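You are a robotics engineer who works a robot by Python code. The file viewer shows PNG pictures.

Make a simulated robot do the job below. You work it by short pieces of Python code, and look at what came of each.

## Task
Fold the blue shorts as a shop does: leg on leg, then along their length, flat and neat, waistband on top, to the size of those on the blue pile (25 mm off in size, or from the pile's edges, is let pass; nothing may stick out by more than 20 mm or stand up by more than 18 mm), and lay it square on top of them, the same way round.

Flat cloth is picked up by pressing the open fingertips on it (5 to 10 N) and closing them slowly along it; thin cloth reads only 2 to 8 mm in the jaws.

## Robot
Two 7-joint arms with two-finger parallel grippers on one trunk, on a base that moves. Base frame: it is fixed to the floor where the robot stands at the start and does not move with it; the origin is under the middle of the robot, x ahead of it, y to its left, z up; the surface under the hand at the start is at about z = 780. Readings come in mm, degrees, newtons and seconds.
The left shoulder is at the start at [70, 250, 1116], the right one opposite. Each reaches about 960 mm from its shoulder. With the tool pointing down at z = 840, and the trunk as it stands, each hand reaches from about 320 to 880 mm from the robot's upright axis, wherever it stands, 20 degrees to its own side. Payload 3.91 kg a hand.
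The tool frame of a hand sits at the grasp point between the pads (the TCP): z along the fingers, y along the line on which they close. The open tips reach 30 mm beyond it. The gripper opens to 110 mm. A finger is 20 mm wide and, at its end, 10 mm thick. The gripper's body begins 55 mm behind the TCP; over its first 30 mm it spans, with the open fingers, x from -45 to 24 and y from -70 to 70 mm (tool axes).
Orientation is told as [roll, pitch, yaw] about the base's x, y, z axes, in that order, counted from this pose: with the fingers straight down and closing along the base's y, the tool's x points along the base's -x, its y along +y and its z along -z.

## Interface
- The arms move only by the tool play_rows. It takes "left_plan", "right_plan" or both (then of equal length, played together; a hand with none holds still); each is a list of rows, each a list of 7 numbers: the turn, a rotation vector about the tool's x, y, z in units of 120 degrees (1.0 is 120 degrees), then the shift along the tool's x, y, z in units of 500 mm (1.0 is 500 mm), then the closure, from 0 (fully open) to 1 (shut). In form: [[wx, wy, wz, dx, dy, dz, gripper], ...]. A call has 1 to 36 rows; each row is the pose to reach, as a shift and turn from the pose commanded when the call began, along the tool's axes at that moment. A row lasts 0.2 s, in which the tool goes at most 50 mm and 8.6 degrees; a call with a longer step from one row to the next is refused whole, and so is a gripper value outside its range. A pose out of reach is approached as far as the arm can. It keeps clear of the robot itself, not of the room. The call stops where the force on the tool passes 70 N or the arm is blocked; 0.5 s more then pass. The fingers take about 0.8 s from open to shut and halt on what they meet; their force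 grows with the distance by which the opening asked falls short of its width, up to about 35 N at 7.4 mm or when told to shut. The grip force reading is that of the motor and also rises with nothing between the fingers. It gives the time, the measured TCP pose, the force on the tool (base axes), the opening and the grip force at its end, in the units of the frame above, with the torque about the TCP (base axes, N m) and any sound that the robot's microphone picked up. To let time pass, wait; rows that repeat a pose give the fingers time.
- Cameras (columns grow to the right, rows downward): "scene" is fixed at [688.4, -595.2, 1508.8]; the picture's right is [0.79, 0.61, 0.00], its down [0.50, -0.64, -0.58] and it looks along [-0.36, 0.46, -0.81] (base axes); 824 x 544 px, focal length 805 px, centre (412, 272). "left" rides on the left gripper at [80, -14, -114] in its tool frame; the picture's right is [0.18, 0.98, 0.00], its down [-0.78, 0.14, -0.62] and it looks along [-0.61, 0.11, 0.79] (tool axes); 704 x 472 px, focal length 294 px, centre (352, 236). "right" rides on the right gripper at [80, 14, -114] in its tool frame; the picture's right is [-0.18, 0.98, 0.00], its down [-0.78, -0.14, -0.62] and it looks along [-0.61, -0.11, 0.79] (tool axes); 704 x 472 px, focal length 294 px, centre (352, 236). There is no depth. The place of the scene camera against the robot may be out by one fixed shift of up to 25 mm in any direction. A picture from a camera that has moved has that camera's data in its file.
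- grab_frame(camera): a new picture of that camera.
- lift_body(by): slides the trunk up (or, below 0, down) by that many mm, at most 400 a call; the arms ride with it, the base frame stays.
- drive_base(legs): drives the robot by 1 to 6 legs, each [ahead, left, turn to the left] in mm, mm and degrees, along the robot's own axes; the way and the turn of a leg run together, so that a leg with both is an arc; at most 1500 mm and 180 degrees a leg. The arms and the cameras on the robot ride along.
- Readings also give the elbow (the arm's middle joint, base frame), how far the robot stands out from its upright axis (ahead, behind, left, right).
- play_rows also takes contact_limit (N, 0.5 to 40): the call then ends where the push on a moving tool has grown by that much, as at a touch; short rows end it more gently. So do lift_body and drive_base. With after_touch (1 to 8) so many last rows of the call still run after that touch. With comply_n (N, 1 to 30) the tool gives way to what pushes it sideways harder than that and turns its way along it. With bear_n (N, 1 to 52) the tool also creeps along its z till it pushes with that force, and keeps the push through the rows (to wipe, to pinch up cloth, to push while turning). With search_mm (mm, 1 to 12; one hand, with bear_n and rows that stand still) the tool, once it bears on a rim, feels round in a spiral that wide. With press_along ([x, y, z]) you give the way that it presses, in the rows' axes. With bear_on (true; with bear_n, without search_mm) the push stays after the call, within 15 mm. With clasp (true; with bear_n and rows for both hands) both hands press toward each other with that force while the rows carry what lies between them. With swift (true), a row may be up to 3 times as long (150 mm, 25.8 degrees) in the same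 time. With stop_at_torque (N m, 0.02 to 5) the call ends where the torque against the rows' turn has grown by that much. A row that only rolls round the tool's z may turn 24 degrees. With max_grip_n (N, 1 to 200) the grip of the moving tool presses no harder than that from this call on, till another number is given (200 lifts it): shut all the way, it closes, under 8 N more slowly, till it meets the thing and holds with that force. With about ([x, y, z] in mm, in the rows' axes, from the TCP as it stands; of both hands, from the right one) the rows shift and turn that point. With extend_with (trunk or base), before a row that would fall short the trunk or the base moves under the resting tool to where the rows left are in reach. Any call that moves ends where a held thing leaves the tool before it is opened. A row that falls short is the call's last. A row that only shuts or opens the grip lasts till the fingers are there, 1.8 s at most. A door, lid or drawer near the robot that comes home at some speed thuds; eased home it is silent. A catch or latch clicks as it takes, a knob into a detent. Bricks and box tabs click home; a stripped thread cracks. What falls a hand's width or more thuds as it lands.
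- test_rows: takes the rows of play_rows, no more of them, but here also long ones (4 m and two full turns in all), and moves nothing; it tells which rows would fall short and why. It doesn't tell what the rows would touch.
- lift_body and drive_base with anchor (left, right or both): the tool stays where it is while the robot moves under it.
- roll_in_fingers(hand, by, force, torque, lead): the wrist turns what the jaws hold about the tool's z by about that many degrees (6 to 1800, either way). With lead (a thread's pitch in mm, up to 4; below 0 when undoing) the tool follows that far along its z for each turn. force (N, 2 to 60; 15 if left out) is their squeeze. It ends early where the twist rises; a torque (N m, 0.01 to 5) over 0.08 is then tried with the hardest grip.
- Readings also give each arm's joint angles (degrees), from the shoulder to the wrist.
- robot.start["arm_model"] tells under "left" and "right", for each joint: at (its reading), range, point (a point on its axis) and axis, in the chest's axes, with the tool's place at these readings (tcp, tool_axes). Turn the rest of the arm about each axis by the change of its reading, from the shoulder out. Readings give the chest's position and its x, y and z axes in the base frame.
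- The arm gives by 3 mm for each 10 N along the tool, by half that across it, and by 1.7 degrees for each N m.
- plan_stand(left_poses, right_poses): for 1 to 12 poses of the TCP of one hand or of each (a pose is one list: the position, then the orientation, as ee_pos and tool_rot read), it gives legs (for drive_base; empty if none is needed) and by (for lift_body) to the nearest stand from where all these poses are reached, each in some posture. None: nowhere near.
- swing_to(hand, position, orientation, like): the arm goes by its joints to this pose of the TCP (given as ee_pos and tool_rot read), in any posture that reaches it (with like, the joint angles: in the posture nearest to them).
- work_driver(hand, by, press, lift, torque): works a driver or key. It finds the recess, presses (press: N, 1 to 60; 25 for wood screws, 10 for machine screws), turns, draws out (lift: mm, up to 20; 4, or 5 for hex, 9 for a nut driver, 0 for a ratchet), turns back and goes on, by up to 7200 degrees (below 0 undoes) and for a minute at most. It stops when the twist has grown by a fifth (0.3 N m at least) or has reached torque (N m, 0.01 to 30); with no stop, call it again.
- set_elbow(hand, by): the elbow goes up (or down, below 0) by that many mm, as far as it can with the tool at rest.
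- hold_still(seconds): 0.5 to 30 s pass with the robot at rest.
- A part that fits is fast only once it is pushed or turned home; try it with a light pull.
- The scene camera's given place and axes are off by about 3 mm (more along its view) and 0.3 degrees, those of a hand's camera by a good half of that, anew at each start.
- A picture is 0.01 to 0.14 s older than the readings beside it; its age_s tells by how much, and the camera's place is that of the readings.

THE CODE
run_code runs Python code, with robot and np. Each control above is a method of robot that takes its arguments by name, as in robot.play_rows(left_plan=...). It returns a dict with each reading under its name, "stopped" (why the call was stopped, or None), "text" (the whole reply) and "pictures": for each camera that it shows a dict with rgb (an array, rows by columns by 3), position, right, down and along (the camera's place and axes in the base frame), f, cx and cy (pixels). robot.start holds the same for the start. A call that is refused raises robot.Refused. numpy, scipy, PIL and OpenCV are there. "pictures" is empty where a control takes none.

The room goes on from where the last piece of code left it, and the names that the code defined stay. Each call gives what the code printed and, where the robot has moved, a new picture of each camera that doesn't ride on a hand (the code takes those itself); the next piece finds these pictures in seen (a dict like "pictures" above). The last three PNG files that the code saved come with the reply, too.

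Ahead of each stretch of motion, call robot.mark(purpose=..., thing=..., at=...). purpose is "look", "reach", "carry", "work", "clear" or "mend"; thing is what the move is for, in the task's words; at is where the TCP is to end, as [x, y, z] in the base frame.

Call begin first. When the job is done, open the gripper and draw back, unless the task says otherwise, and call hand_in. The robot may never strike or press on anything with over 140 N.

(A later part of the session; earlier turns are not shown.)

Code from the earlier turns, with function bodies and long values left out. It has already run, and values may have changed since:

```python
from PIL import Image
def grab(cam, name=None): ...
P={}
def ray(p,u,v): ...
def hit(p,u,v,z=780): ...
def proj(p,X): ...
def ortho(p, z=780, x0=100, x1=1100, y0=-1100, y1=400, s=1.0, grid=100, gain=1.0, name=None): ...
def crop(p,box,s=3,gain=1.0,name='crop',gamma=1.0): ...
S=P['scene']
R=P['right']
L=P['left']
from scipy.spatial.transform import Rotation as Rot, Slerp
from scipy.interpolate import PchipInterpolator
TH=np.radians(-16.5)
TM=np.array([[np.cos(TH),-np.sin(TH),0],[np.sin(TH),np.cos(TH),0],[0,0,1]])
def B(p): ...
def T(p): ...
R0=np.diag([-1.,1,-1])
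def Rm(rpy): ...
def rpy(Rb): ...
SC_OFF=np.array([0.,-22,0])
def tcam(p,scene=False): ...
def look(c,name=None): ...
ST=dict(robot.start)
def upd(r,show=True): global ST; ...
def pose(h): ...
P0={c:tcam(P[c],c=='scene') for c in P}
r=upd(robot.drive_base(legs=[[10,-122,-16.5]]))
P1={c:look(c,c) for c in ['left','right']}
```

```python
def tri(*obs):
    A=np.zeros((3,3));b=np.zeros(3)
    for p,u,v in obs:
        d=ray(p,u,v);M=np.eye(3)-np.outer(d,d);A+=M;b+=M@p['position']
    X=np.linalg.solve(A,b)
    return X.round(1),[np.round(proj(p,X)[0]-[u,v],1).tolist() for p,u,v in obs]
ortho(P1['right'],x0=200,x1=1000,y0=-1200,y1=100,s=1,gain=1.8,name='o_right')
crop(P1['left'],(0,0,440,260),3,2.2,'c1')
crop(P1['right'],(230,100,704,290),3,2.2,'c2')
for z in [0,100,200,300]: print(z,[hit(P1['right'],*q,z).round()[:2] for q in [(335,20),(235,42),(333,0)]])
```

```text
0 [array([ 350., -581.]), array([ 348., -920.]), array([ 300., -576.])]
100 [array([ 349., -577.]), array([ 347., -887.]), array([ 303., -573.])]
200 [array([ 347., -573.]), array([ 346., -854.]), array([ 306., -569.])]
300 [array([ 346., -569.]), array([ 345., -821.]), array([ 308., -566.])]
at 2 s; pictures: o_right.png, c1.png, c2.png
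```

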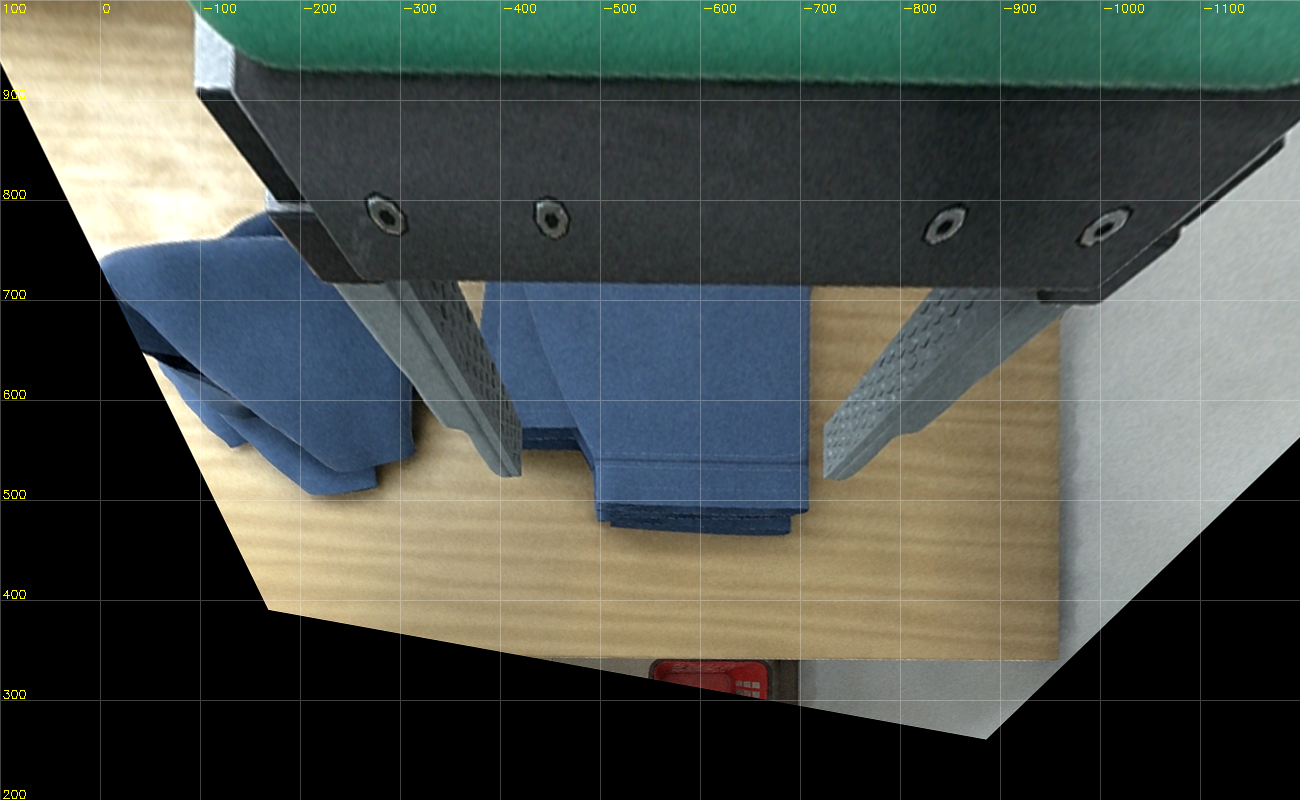

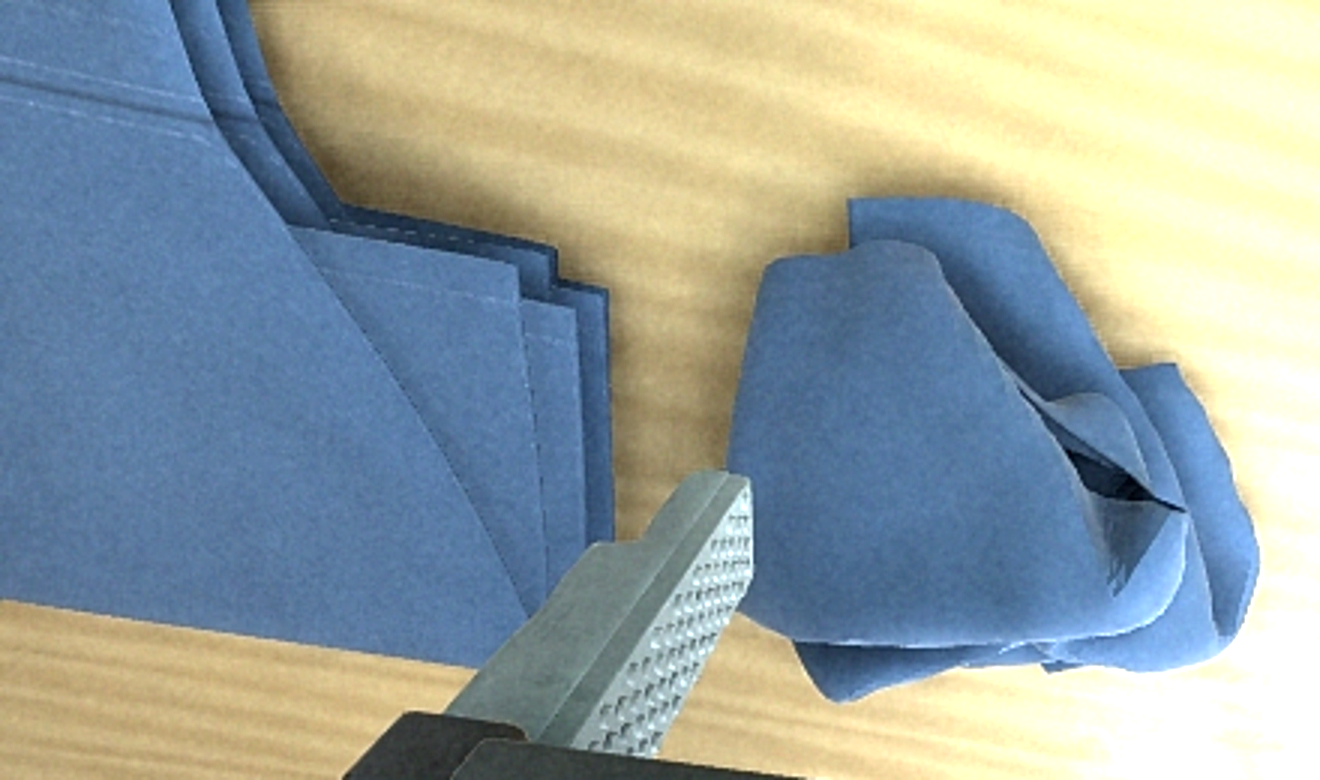

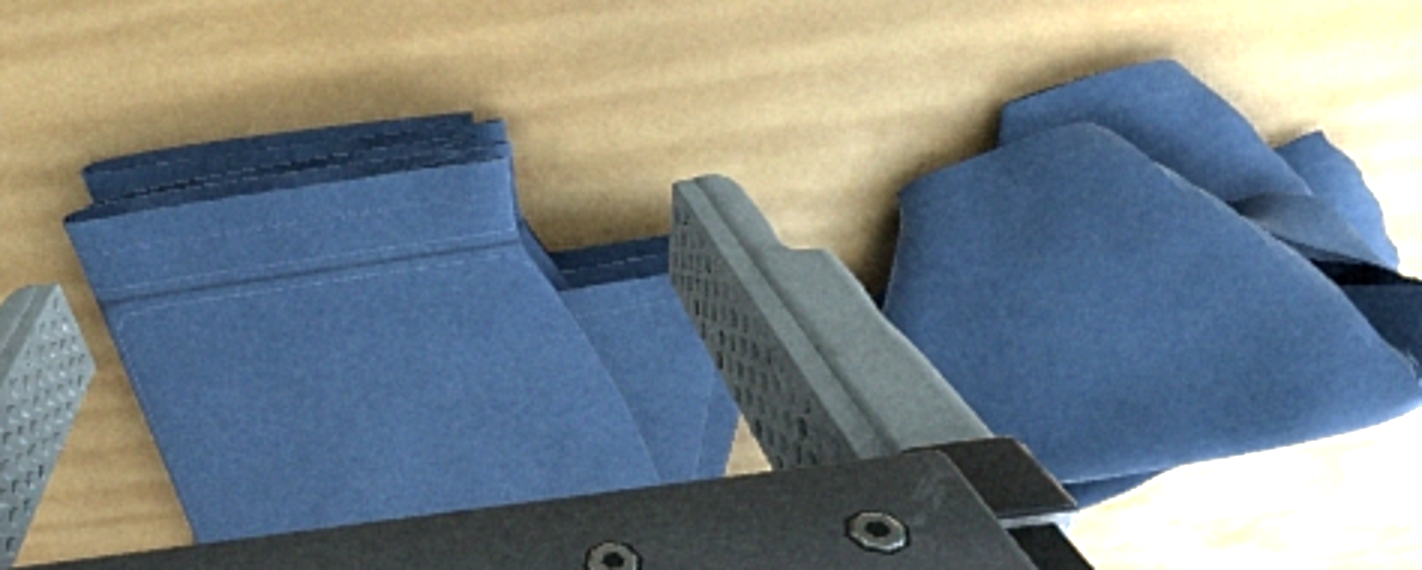

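```python
r0,l0,s0,r1,l1=P0['right'],P0['left'],P0['scene'],P1['right'],P1['left']
print('waist L top',tri((r0,167.3,68.5),(r1,399,152.7)))
print('hem top',tri((r0,264.6,141.5),(l1,172.3,88.7)))
print('notch',tri((r0,513/2.6,350/2.6),(l1,290/3,226/3),(r1,230+558/3,100+291/3)))
print('bottom hem corner',tri((r0,744/2.6,371/2.6),(l1,608/3,288/3)))
print('A',tri((r0,366.2,112.3),(l1,283,66.3),(r1,564,134.3)), tri((r0,366.2,112.3),(l1,283,66.3),(r1,564,134.3),(s0,300.9,435.7)))
print('B',tri((r0,467.3,153.5),(l0,179.6,48.9),(l1,391.7,121),(r1,670.7,143.7)))
print('C',tri((l0,143.3,94.4),(l1,395,170.3)))
print('D top near corner',tri((r0,876/2.6,348/2.6),(l1,767/3,265/3),(r1,230+899/3,100+192/3)))
print('W far small corner',tri((l0,634/4.5,744/4.5),(l1,1046/3,672/3)))
for z in [810,820,830]:
    print(z,[hit(r0,*q,z).round() for q in [(81.5,244.2),(262.3,261.5)]],hit(r1,251.7,174,z).round())
print('scene waist', [hit(s0,*q,790).round() for q in [(568,504),(516,537),(555,544),(567,485)]])
ortho(s0,z=790,x0=450,x1=850,y0=-400,y1=0,s=2.5,grid=50,gain=2,name='o_scene')
ortho(l0,z=790,x0=450,x1=850,y0=-400,y1=0,s=2.5,grid=50,gain=2,name='o_l0')
ortho(l1,z=790,x0=450,x1=850,y0=-400,y1=0,s=2.5,grid=50,gain=2,name='o_l1')
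```

```text
waist L top (array([ 483. , -499.2,  814.6]), [[-0.3, 1.0], [0.1, -0.8]])
hem top (array([ 548.7, -400. ,  827. ]), [[-0.9, 2.4], [0.9, -2.5]])
notch (array([ 550.5, -482.2,  820.5]), [[-2.4, 1.6], [2.9, -2.8], [0.2, 1.2]])
bottom hem corner (array([ 559.8, -380.3,  795.9]), [[-0.9, 2.5], [0.9, -2.5]])
A (array([ 510.9, -282.8,  789.8]), [[-1.7, 0.7], [1.9, -2.1], [-0.0, 1.3]]) (array([ 511.1, -286. ,  788.6]), [[-4.3, 0.4], [-0.6, -2.6], [-3.2, 1.7], [7.6, -6.0]])
B (array([ 551.4, -136.8,  786.6]), [[-1.1, 1.6], [-0.6, -1.7], [2.4, -1.1], [-1.4, 1.0]])
C (array([ 588.7, -134.2,  862.2]), [[0.0, 0.0], [-0.0, -0.0]])
D top near corner (array([ 543.9, -317.2,  786.7]), [[-2.0, 1.8], [1.2, -0.5], [0.9, -1.3]])
W far small corner (array([ 730.8, -167.8,  789. ]), [[0.2, -0.5], [-0.0, 0.5]])
810 [array([ 748., -700.,  810.]), array([ 757., -421.,  810.])] [ 479. -694.  810.]
820 [array([ 739., -689.,  820.]), array([ 747., -418.,  820.])] [ 475. -689.  820.]
830 [array([ 729., -678.,  830.]), array([ 738., -415.,  830.])] [ 471. -685.  830.]
scene waist [array([ 712., -133.,  790.]), array([ 707., -190.,  790.]), array([ 732., -166.,  790.]), array([ 698., -121.,  790.])]
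at 2 s; pictures: o_scene.png, o_l0.png, o_l1.png
```

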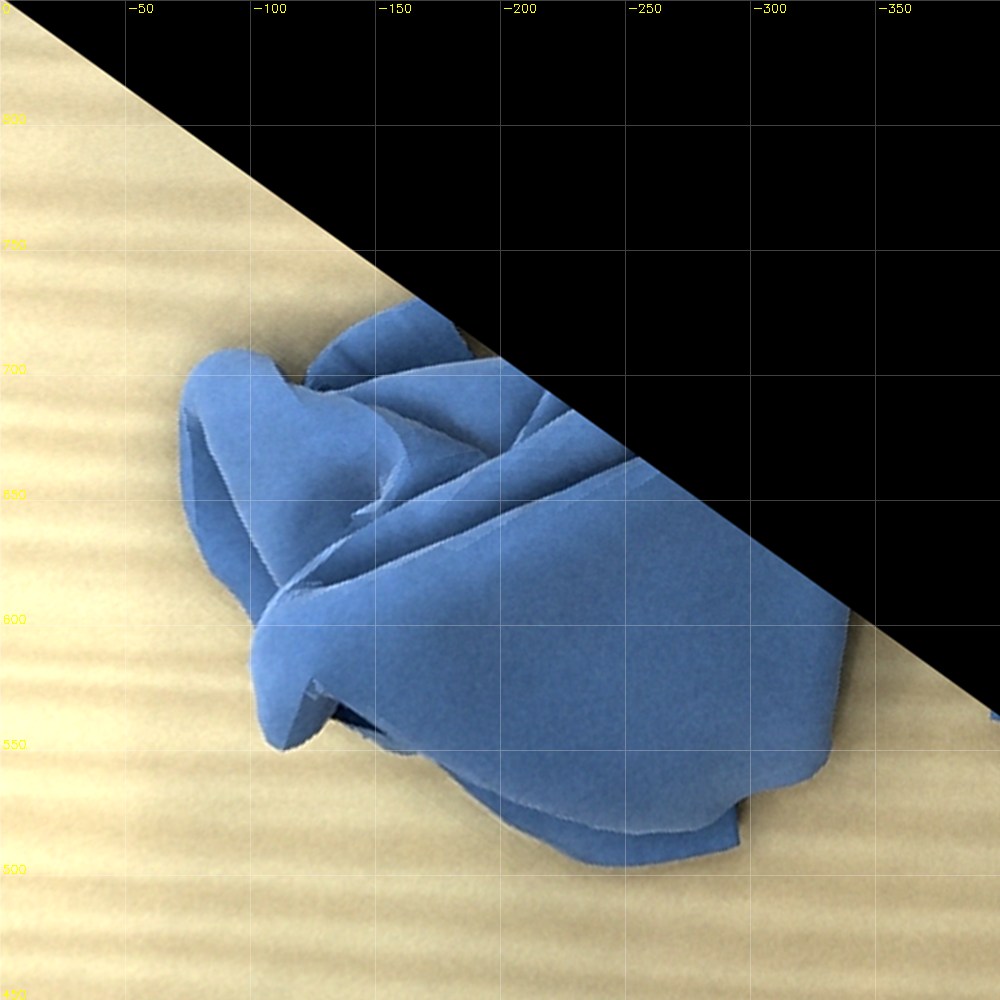

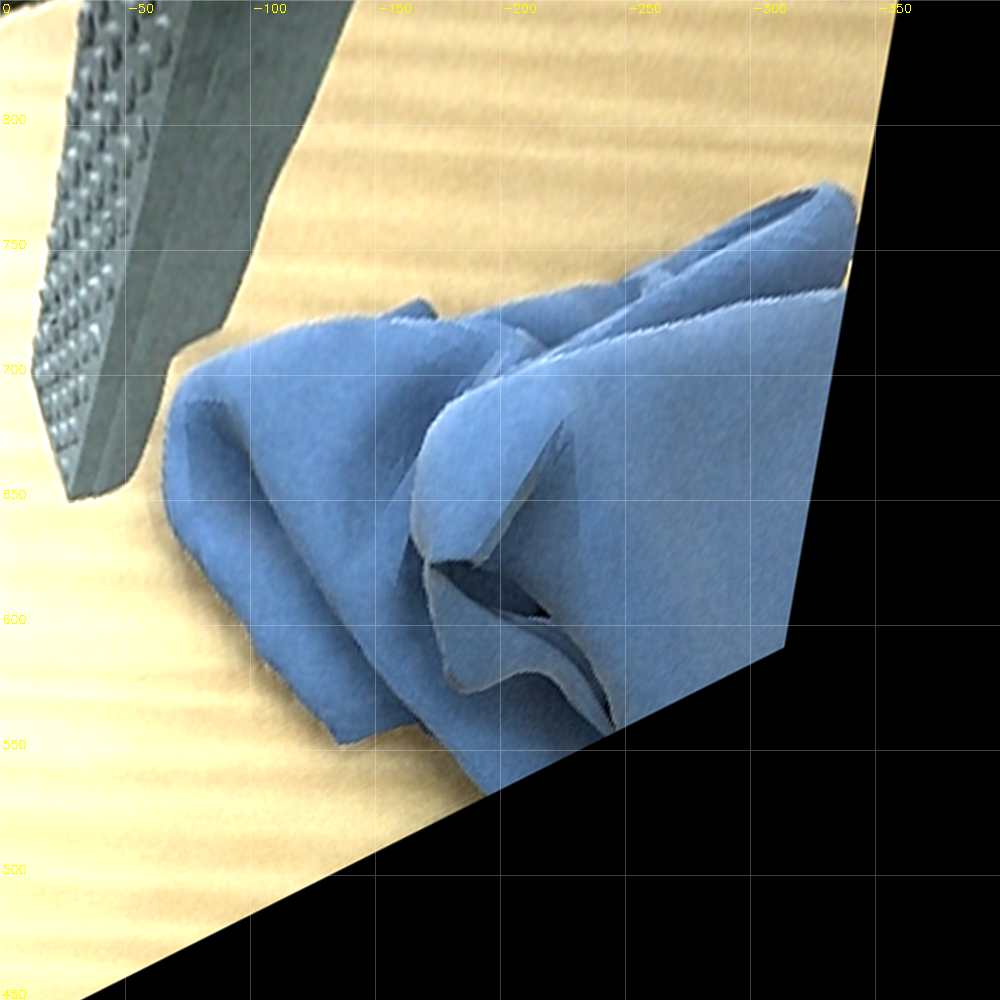

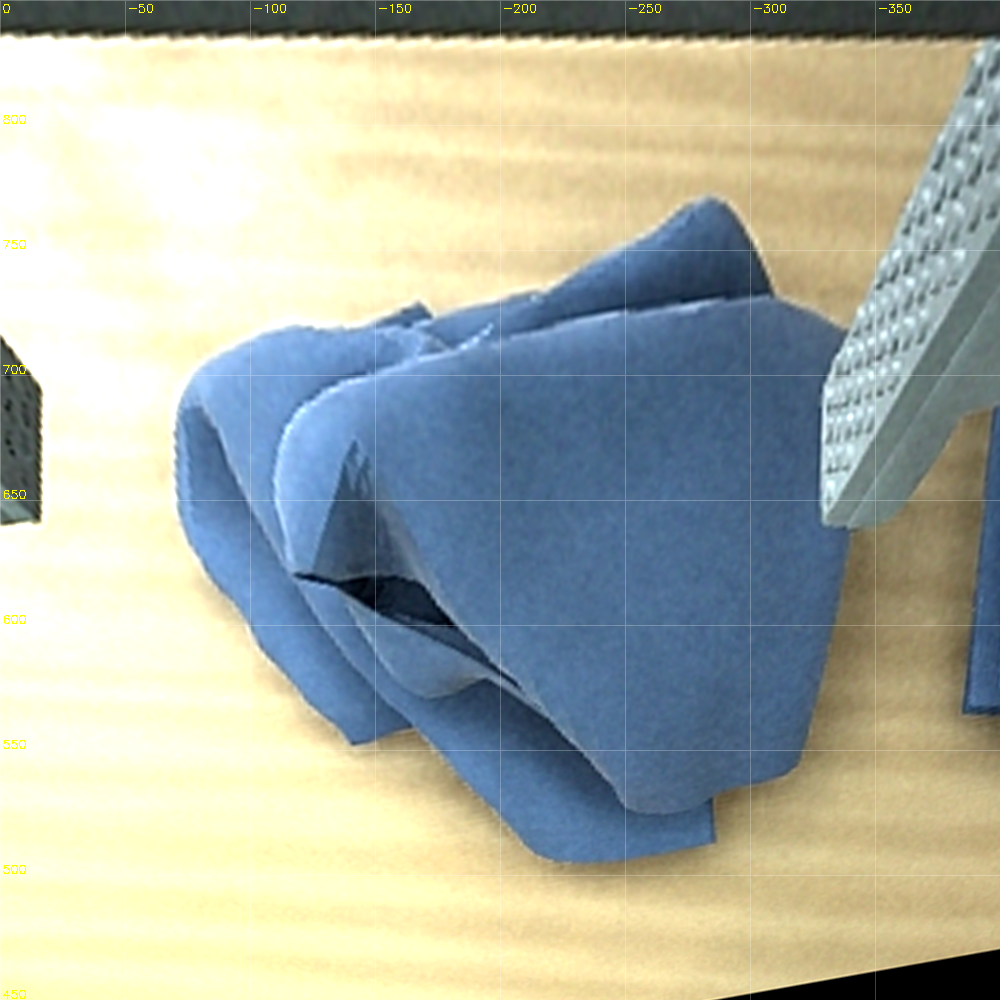

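```python
GR={'left':0.0,'right':0.0}
def gcl(gap): return float(np.clip(1-gap/110,0,1))
def asR(o): 
    o=np.asarray(o,float); return o if o.shape==(3,3) else Rm(o)
def rows_from(h,poses):
    p0,Rr=pose(h); out=[]
    for p,Rq,g in poses:
        w=Rot.from_matrix(Rr.T@Rq).as_rotvec()/np.radians(120)
        d=Rr.T@(np.asarray(p)-p0)/500
        out.append([float(x) for x in (*w,*d,np.clip(g,0,1))])
    return out
def make(wps,step=42,rstep=7.0,ease=True,nmin=2,start=None):
    # wps: {hand:[(pos,ori,gap or None),...]} same number of waypoints per hand
    K=len(next(iter(wps.values()))); dat={}
    for h,w in wps.items():
        p0,Rr=pose(h) if start is None else start[h][:2]
        ps=[p0];Rs=[Rr];gs=[GR[h] if start is None else start[h][2]]
        for q in w:
            ps.append(ps[-1] if q[0] is None else np.asarray(q[0],float))
            Rs.append(Rs[-1] if len(q)<2 or q[1] is None else asR(q[1]))
            gs.append(gs[-1] if len(q)<3 or q[2] is None else gcl(q[2]))
        dat[h]=(np.array(ps),Rot.from_matrix(np.array(Rs)),np.array(gs))
    seg=np.full(K,0.05)
    for ps,Rs,gs in dat.values():
        seg=np.maximum(seg,np.linalg.norm(np.diff(ps,axis=0),axis=1)/step)
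        seg=np.maximum(seg,np.degrees((Rs[:-1].inv()*Rs[1:]).magnitude())/rstep)
    tt=np.r_[0,np.cumsum(seg)]
    fine=np.linspace(0,tt[-1],2000); cost=np.zeros(1999); F={}
    for h,(ps,Rs,gs) in dat.items():
        F[h]=(PchipInterpolator(tt,ps),Slerp(tt,Rs),gs)
        pp=F[h][0](fine); rr=F[h][1](np.clip(fine,0,tt[-1]))
        cost=np.maximum(cost,np.linalg.norm(np.diff(pp,axis=0),axis=1)/step)
        cost=np.maximum(cost,np.degrees((rr[:-1].inv()*rr[1:]).magnitude())/rstep)
    cs=np.r_[0,np.cumsum(cost+1e-6)]
    n=max(nmin,int(np.ceil(cs[-1]+(1.4 if ease else 0))))
    w=np.ones(n)
    if ease and n>=4: w[0]=0.5;w[-1]=0.35;w[-2]=0.75
    s=np.cumsum(w)/w.sum()*cs[-1]
    ts=np.clip(np.interp(s,cs,fine),0,tt[-1])
    return {h:[(f[0](t),f[1](t).as_matrix(),float(np.interp(t,tt,f[2]))) for t in ts] for h,f in F.items()}
def test(tr):
    n=len(next(iter(tr.values()))); idx=np.unique(np.linspace(0,n-1,min(n,36)).round().astype(int))
    r=robot.test_rows(**{h+'_plan':rows_from(h,[v[i] for i in idx]) for h,v in tr.items()})
    print(n,'rows:',r['text']); return r
def play(tr,show=True,**kw):
    n=len(next(iter(tr.values()))); k=int(np.ceil(n/36)); ch=np.array_split(np.arange(n),k)
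    for c in ch:
        r=robot.play_rows(**{h+'_plan':rows_from(h,[v[i] for i in c]) for h,v in tr.items()},**kw)
        for h,v in tr.items(): GR[h]=v[c[-1]][2]
        upd(r,show and (c is ch[-1] or bool(r.get('stopped'))))
        if r.get('stopped'): break
    return r
def mark(purpose,at,thing='blue shorts'): robot.mark(purpose=purpose,thing=thing,at=[float(x) for x in B(at)])
tr=make({'left':[([660,-170,1000],[0,0,0],70),([714,-160,890],[0,0,0],50)]})
test(tr)
test(make({'left':[([714,-160,810],[0,0,0],50),([650,-140,1100],[0,0,0],50),([560,-100,1480],[0,0,0],50)]}))
```

```text
9 rows: every row is in reach
26 rows: left hand would fall short: row 25, 26 (row 25: joint 3, 6 at its end (1 is at the shoulder); short by 15.0 mm and 0.0 degrees; the last pose is in reach with the trunk moved by 100.0 mm; with extend_with the robot looks for a place from which the rows are in reach)
at 2 s; pictures: scene
```

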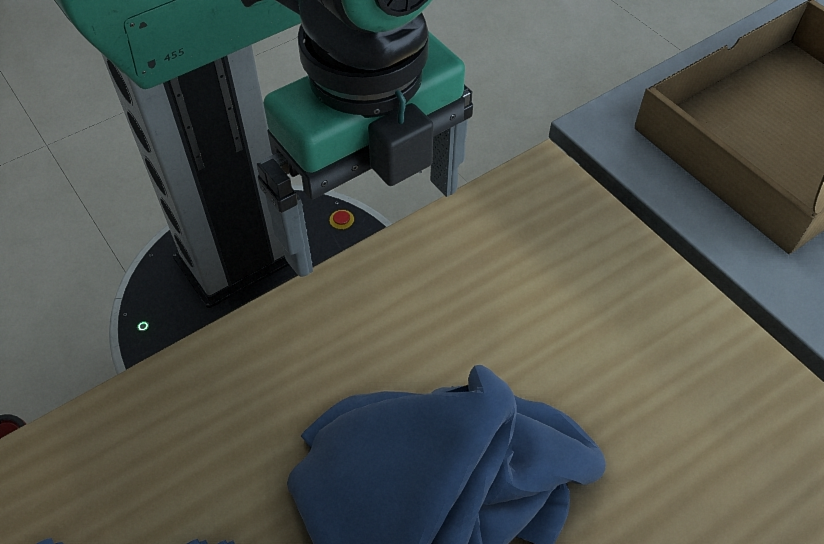

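```python
mark('reach',[714,-160,812])
r=play(tr)
print(r['pictures'].keys())
l2=look('left','left')
crop(l2,(230,60,480,260),5,2.0,'c1')
ortho(l2,z=788,x0=600,x1=800,y0=-280,y1=-50,s=4,grid=25,gain=2,name='o_l')
```

```text
t 5.0 stopped: None
  left [ 713.  -157.2  891.2] [-0.  -0.1 -0.1] F [0.4 0.2 0. ] gap 48.9 gf 0.0 j [89, 5, -94, 63, -89, 86, -122] elb [ 497.  147. 1108.]
  right [ 412.8 -547.8 1057.1] [0.6 0.4 0. ] F [-0.3  0.   0.1] gap 109.9 gf 0.1 j [150, 86, -128, 126, -74, 105, -139] elb [ 129. -766. 1145.]
dict_keys([])
at 5 s; pictures: scene, left.png, c1.png, o_l.png
```

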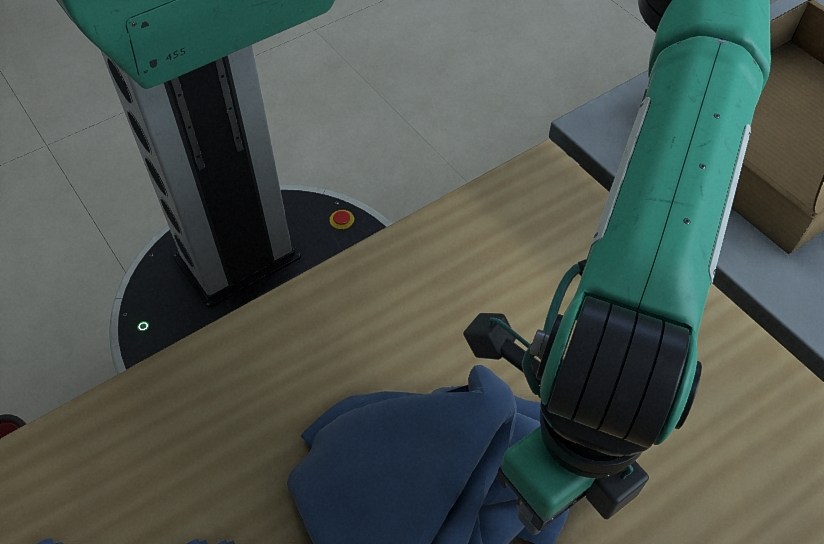

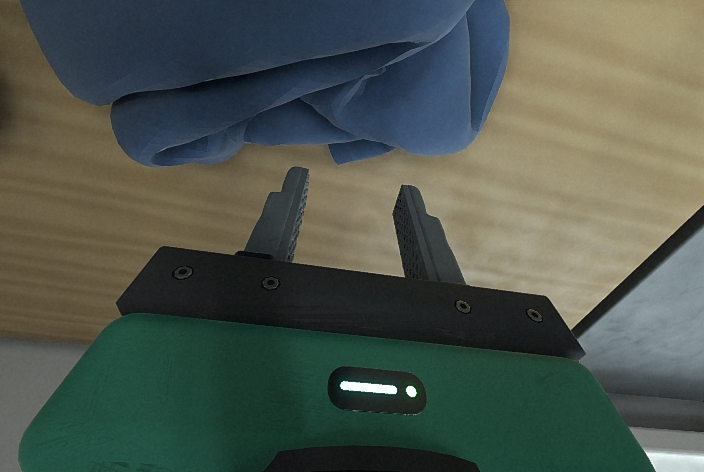

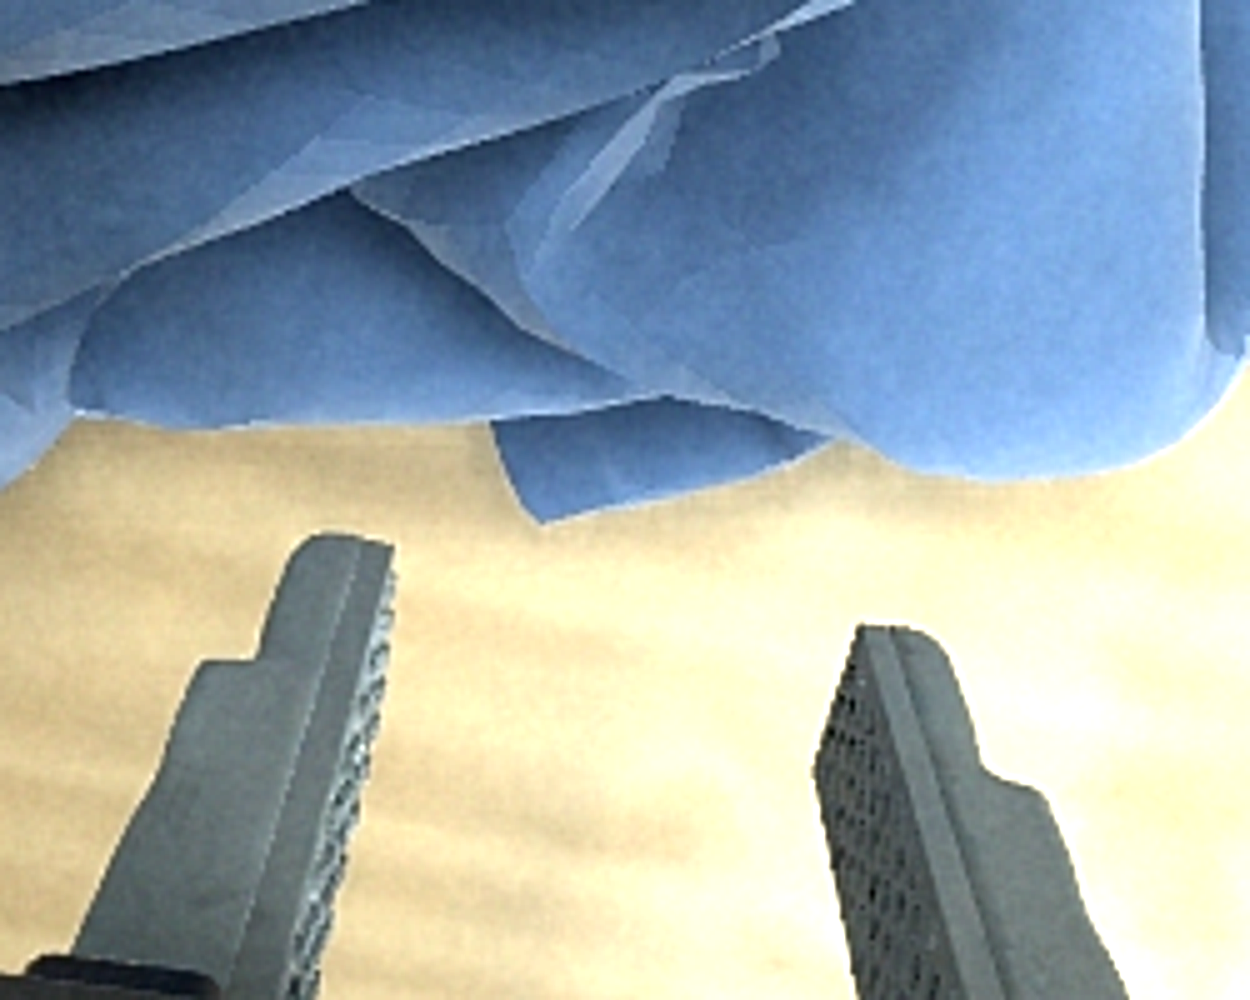

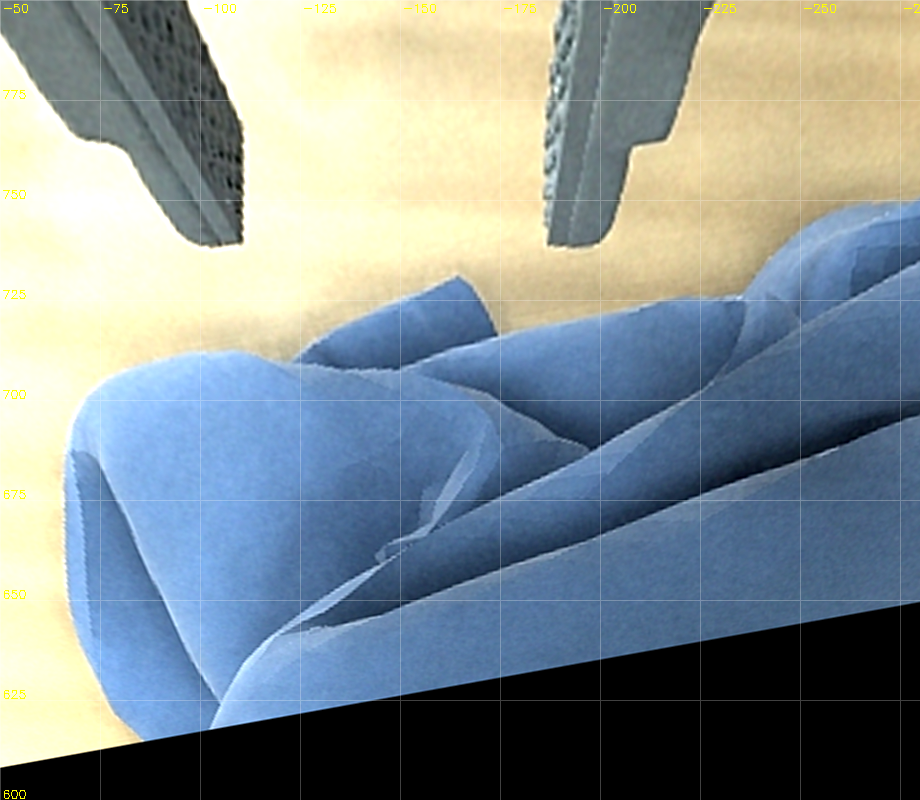

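```python
mark('reach',[714,-158,812])
play(make({'left':[([722,-158,845],[0,0,10],52),([714,-158,819],[0,0,10],52)]},step=22))
def pinch(hands,n=7,pre=4,close=9,endgap=0,post=1,**kw):
    pl={}
    for h in hands:
        g0=GR[h]; g1=gcl(endgap)
        gs=[g0]*pre+list(np.linspace(g0,g1,close+1)[1:])+[g1]*post
        pl[h+'_plan']=[[0,0,0,0,0,0,float(g)] for g in gs]; GR[h]=g1
    r=upd(robot.play_rows(**pl,bear_n=n,**kw)); return r
r=pinch(['left'],n=7,pre=5)
print(r['text'][:400])
l3=look('left','left')
crop(l3,(230,60,480,260),4,2.0,'c1')
```

```text
t 6.4 stopped: None
  left [ 714.1 -158.5  819.9] [-0.1 -0.1 10.1] F [0.3 0.1 0.8] gap 52.1 gf 0.1 j [84, 4, -96, 60, -92, 81, -113] elb [ 495.  139. 1070.]
  right [ 412.7 -548.  1057.1] [0.6 0.3 0. ] F [-0.3 -0.1  0.1] gap 109.9 gf 0.1 j [150, 86, -128, 126, -74, 105, -139] elb [ 129. -766. 1145.]
t 9.8 stopped: None
  left [ 713.9 -158.2  814.8] [-0.1  0.2 10.4] F [-1.   1.   7.4] gap 7.8 gf 29.8 j [83, 4, -96, 60, -92, 81, -113] elb [ 494.  138. 1067.]
  right [ 412.4 -547.9 1057.2] [0.6 0.3 0. ] F [-0.2 -0.2  0.1] gap 109.9 gf 0.0 j [150, 86, -128, 126, -74, 105, -139] elb [ 129. -766. 1145.]
t: 9.8
left_ee_pos: [639.6, -354.5, 814.8]
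left_tool_rot: [-0.1, 0.2, -6.1]
left_wrist_force: [-0.7, 1.3, 7.4]
left_mean force: [0.15, 0.98, 5.43]
left_torque: [0.09, 0.04, 0.01]
left_finger_gap: 7.8
left_gripper_force: 29.8
left_joint angles: [83.2, 3.6, -96.2, 59.7, -92.4, 80.6, -113.0]
left_elbow: [512.9, -8.0, 1066.9]
right_ee_pos: [239.8, -642.5, 1057.2]
right_tool_rot: [0.6, 0.3, -16.5]
righ
at 10 s; pictures: scene, left.png, c1.png
```

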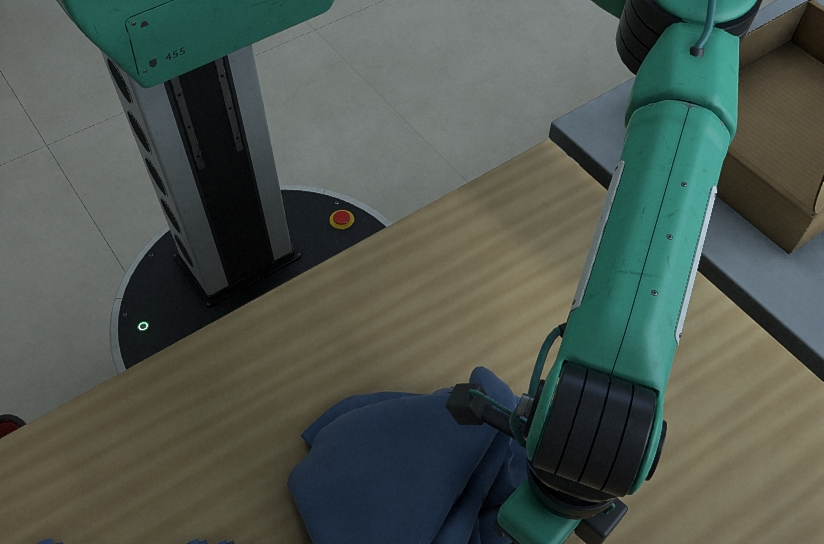

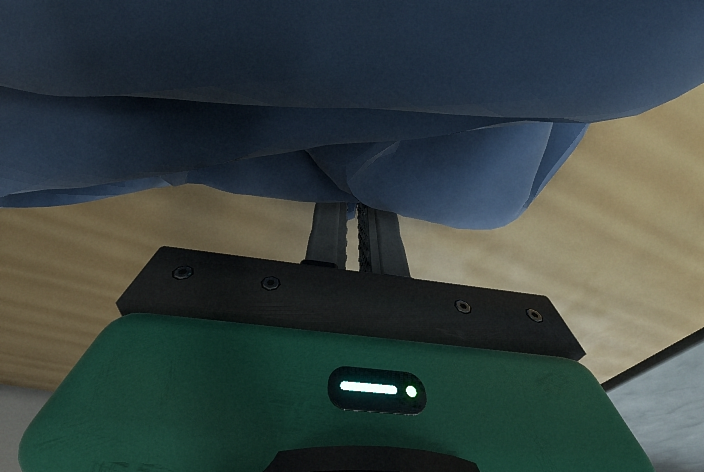

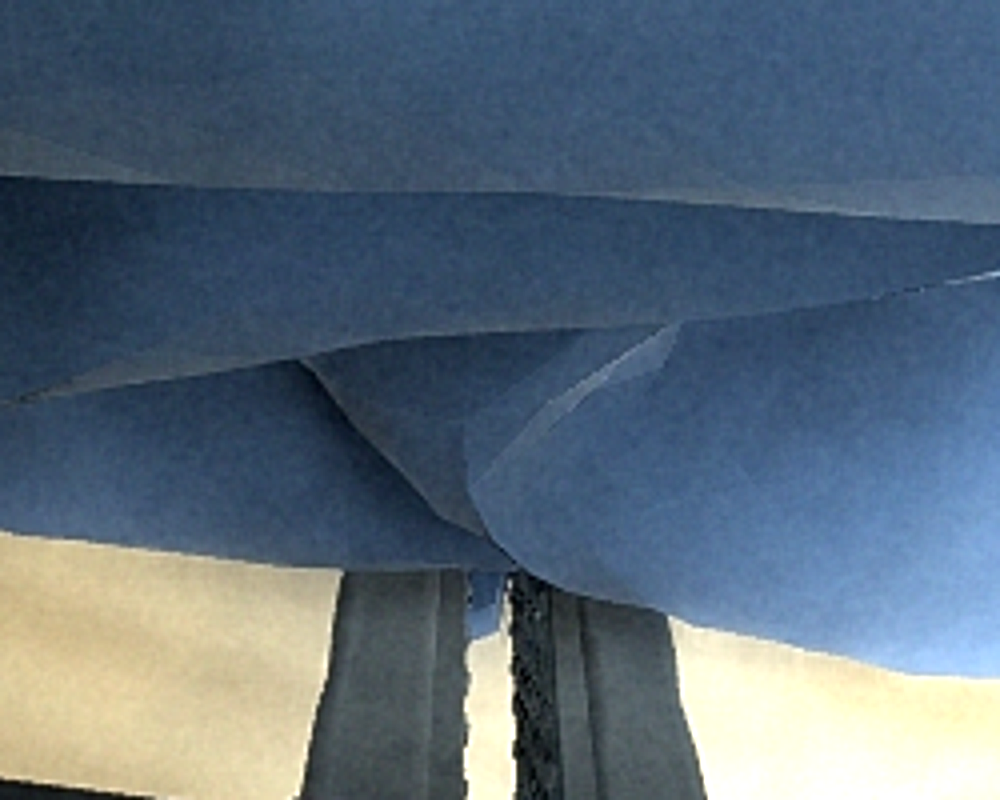

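```python
def ori(z,x):
    z=np.asarray(z,float);z=z/np.linalg.norm(z);x=np.asarray(x,float);x=x-z*(x@z);x/=np.linalg.norm(x)
    return np.stack([x,np.cross(z,x),z],1)
Lw=[([742,-160,860],[0,-5,10],0),([735,-140,1020],[0,-20,5],0),([670,-90,1270],[0,-35,0],0),([620,-50,1500],[0,-45,0],0)]
test(make({'left':Lw}))
for nm,o in [('cam top',ori([0.5,0.87,-0.15],[0,0,1])),('cam below',ori([0.5,0.87,-0.15],[0,0,-1])),('cam near/left',ori([0.5,0.87,-0.15],[-1,0.5,0]))]:
    print(nm); test(make({'right':[([480,-400,1130],o,None),([580,-100,1130],o,None)]}))
```

```text
19 rows: every row is in reach
cam top
29 rows: every row is in reach
cam below
23 rows: right hand would fall short: row 10, 11, 12, 13, 14, 15, 16, 17, 18, 19 (row 10: joint 1, 7 at its end (1 is at the shoulder); short by 15.0 mm and 7.0 degrees; another posture of the arm reaches the last pose; with extend_with the robot looks for a place from which the rows are in reach)
cam near/left
22 rows: every row is in reach
at 10 s; pictures: scene
```

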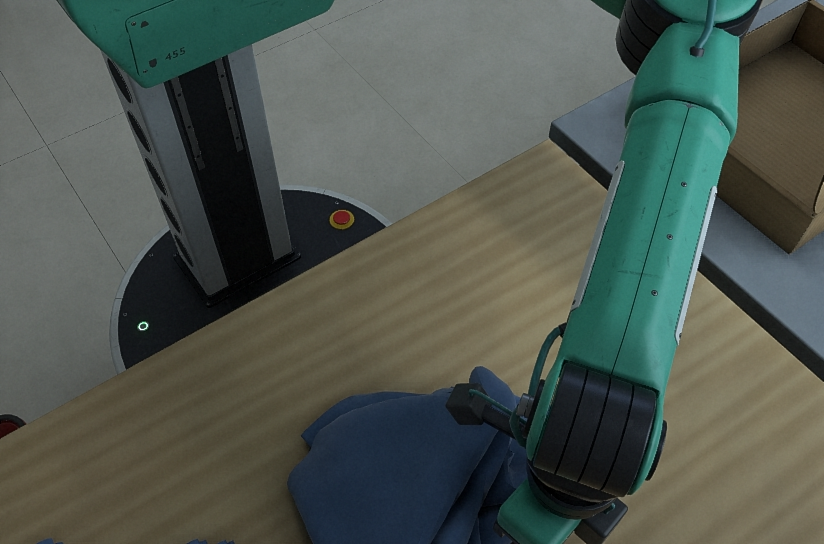

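```python
oR=ori([0.5,0.87,0.08],[0,0,1])
sl=Slerp([0,1],Rot.from_matrix([pose('right')[1],oR]))
p0=pose('right')[0]; p1=np.array([470,-380,1150.])
Rw=[(p0+(p1-p0)*f,sl(f).as_matrix(),None) for f in [0.08,0.33,0.68,1]]
tr=make({'left':Lw,'right':Rw}); test(tr)
mark('work',Lw[-1][0])
r=play(tr)
r2=look('right','right'); l4=look('left','left')
```

```text
22 rows: every row is in reach
t 15.9 stopped: None
  left [ 618.9  -50.6 1497.1] [  0.1 -45.   -0.4] F [ 0.2  0.1 -2.9] gap 3.0 gf 12.8 j [137, 15, -78, 66, -93, 102, -130] elb [ 361.  218. 1405.]
  right [ 468.6 -379.3 1151.4] [178.9  85.5  58.9] F [ 0.2 -0.   0.1] gap 109.9 gf 0.0 j [128, 97, -121, 136, -6, 19, -80] elb [  80. -767. 1089.]
at 16 s; pictures: scene, right.png, left.png
```

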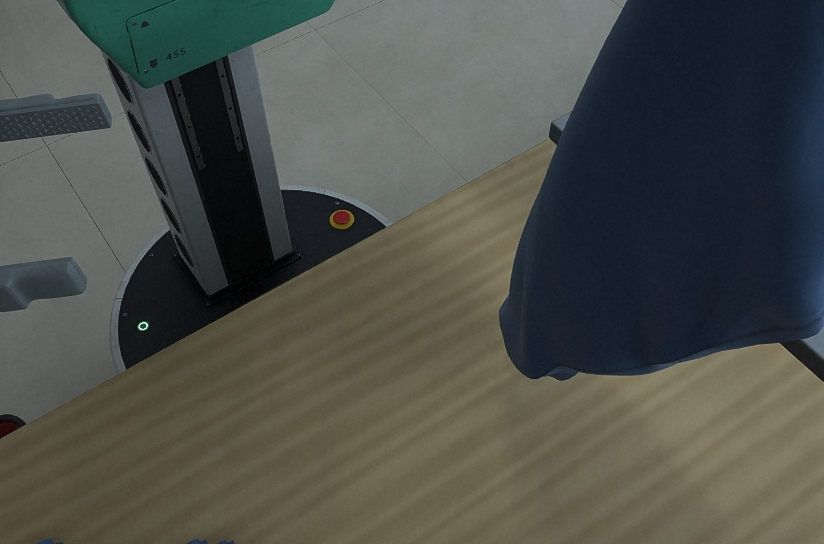

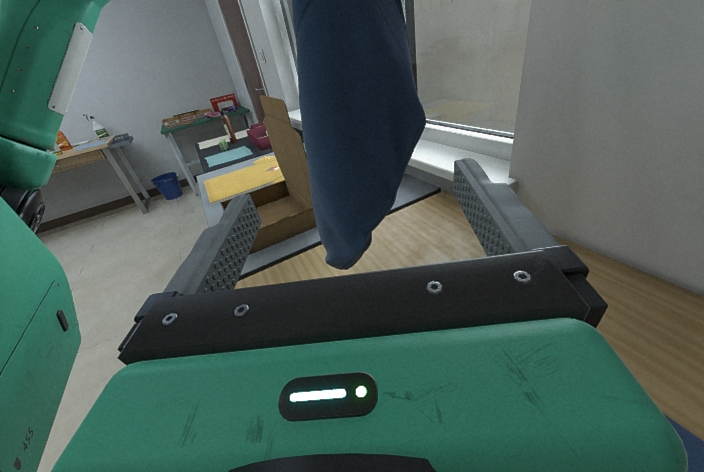

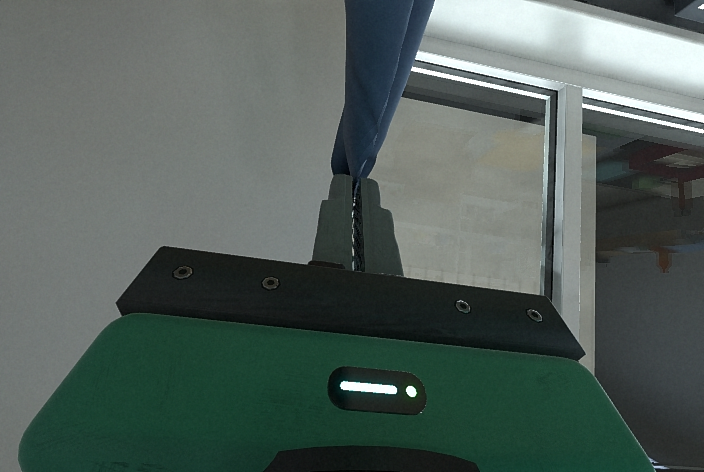

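```python
s2=look('scene'); r2=look('right')
crop(s2,(470,0,824,400),3,3.0,'c1')
crop(r2,(270,0,450,280),4.5,3.0,'c2')
print(r2['position'],r2['along'])
```

```text
[ 421.3154647  -489.28899354 1222.1       ] [ 0.32094044  0.776634   -0.5419    ]
at 19 s; pictures: c1.png, c2.png
```

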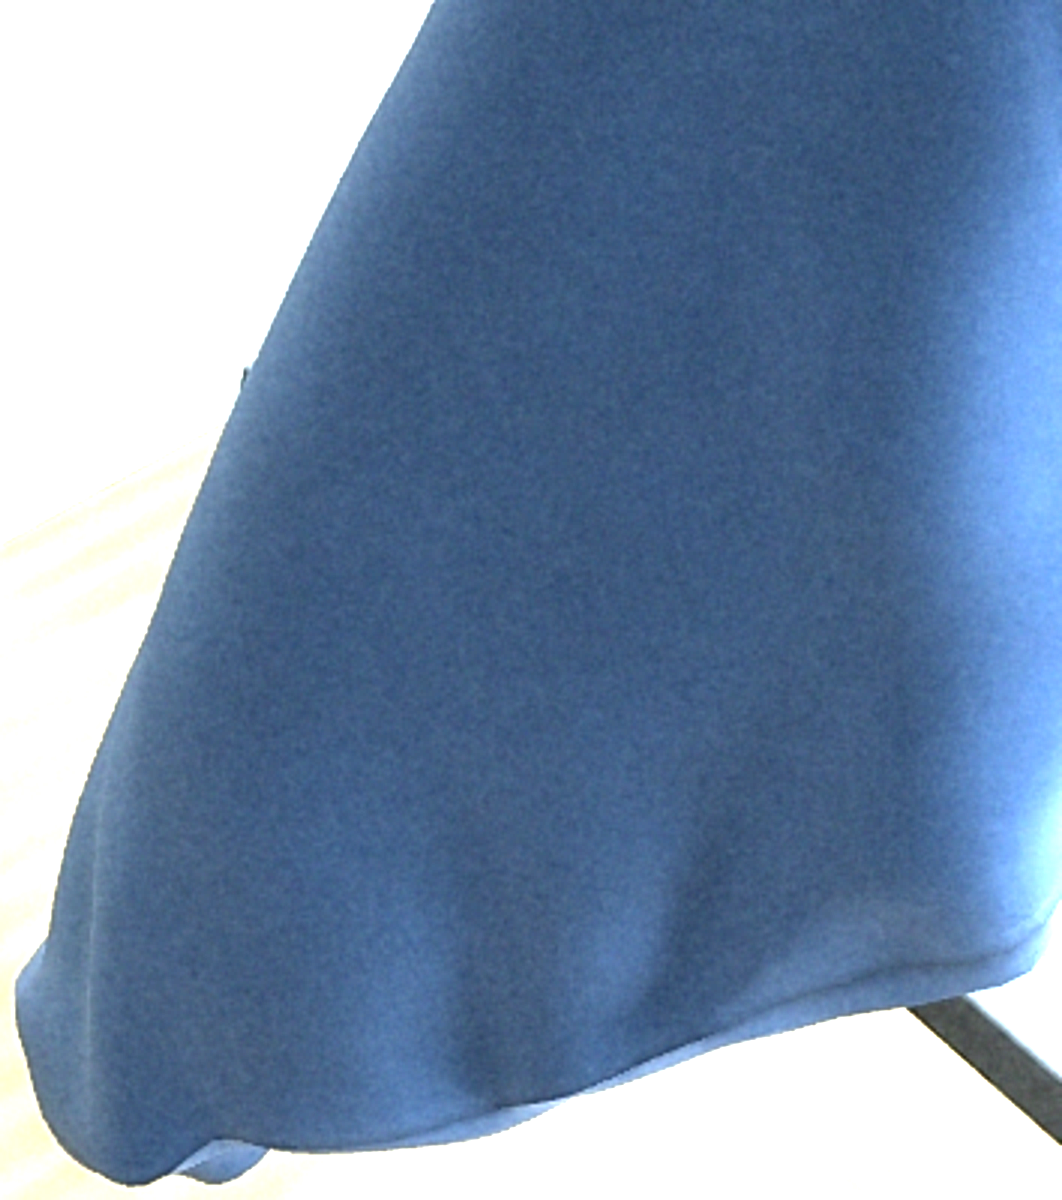

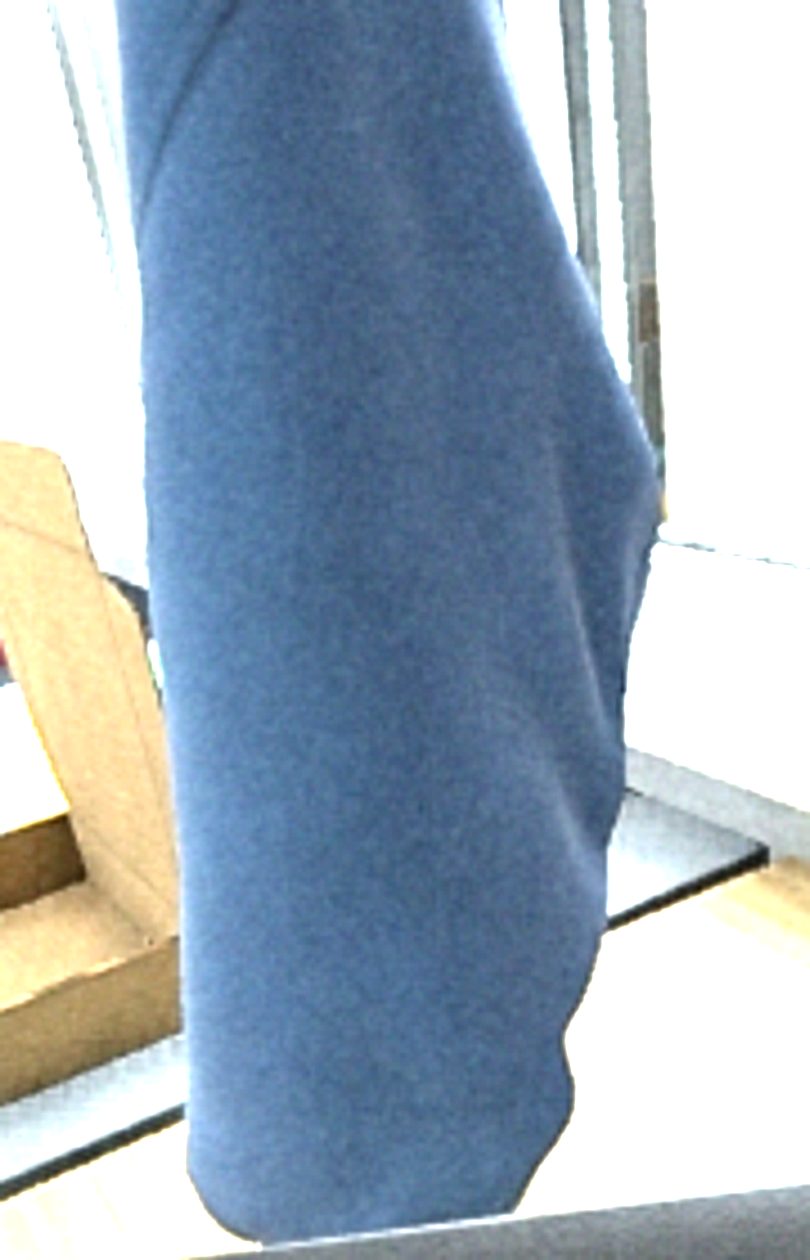

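```python
print(tri((r2,338,268),(s2,525,378)))
print(tri((r2,368,250),(s2,563,378)))
print(tri((r2,423,125),(s2,815,325)))
for q in [(301,52),(323,0)]:
    d=ray(r2,*q); o=r2['position']; 
    for vv in [-100,-50,0]: print(q,(o+d*(vv-o[1])/d[1]).round())
for pit,yaw,z in [(-45,90,1480),(-20,110,1470),(0,120,1460),(-20,135,1470)]:
    print(pit,yaw); test(make({'left':[([600,-50,1490],[0,(pit-45)/2,yaw/2],0),([590,-50,z],[0,pit,yaw],0)]}))
```

```text
(array([580.9, -76. , 845.9]), [[17.0, 7.1], [3.5, -37.9]])
(array([629.7, -78.3, 875.7]), [[6.4, 3.3], [3.1, -15.4]])
(array([ 774.1,  -51.8, 1083.6]), [[-5.0, -3.3], [-4.1, 17.2]])
(301, 52) [ 568. -100. 1223.]
(301, 52) [ 587.  -50. 1223.]
(301, 52) [ 605.    0. 1223.]
(323, 0) [ 609. -100. 1268.]
(323, 0) [ 633.  -50. 1273.]
(323, 0) [ 657.    0. 1279.]
-45 90
15 rows: left hand would fall short: row 12, 13, 14, 15 (row 12: joint 3, 6 at its end (1 is at the shoulder); short by 1.0 mm and 7.0 degrees; the last pose is in reach with the trunk moved by 150.0 mm; with extend_with the robot looks for a place from which the rows are in reach)
-20 110
18 rows: left hand would fall short: row 11, 12, 13, 14, 15, 16, 17, 18 (row 11: joint 3, 6 at its end (1 is at the shoulder); short by 1.0 mm and 7.0 degrees; the last pose is in reach with the trunk moved by 150.0 mm; with extend_with the robot looks for a place from which the rows are in reach)
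0 120
20 rows: left hand would fall short: row 10, 11, 12, 13, 14, 15, 16, 17, 18, 19, 20 (row 10: joint 3, 6 at its end (1 is at the shoulder); short by 1.0 mm and 6.0 degrees; the last pose is in reach with the trunk moved by 50.0 mm; with extend_with the robot looks for a place from which the rows are in reach)
-20 135
22 rows: left hand would fall short: row 11, 12, 13, 14, 15, 16, 17, 18, 19, 20, 21, 22 (row 11: joint 3, 6 at its end (1 is at the shoulder); short by 1.0 mm and 7.0 degrees; the last pose is in reach with the trunk moved by 150.0 mm; with extend_with the robot looks for a place from which the rows are in reach)
at 23 s; pictures: scene
```

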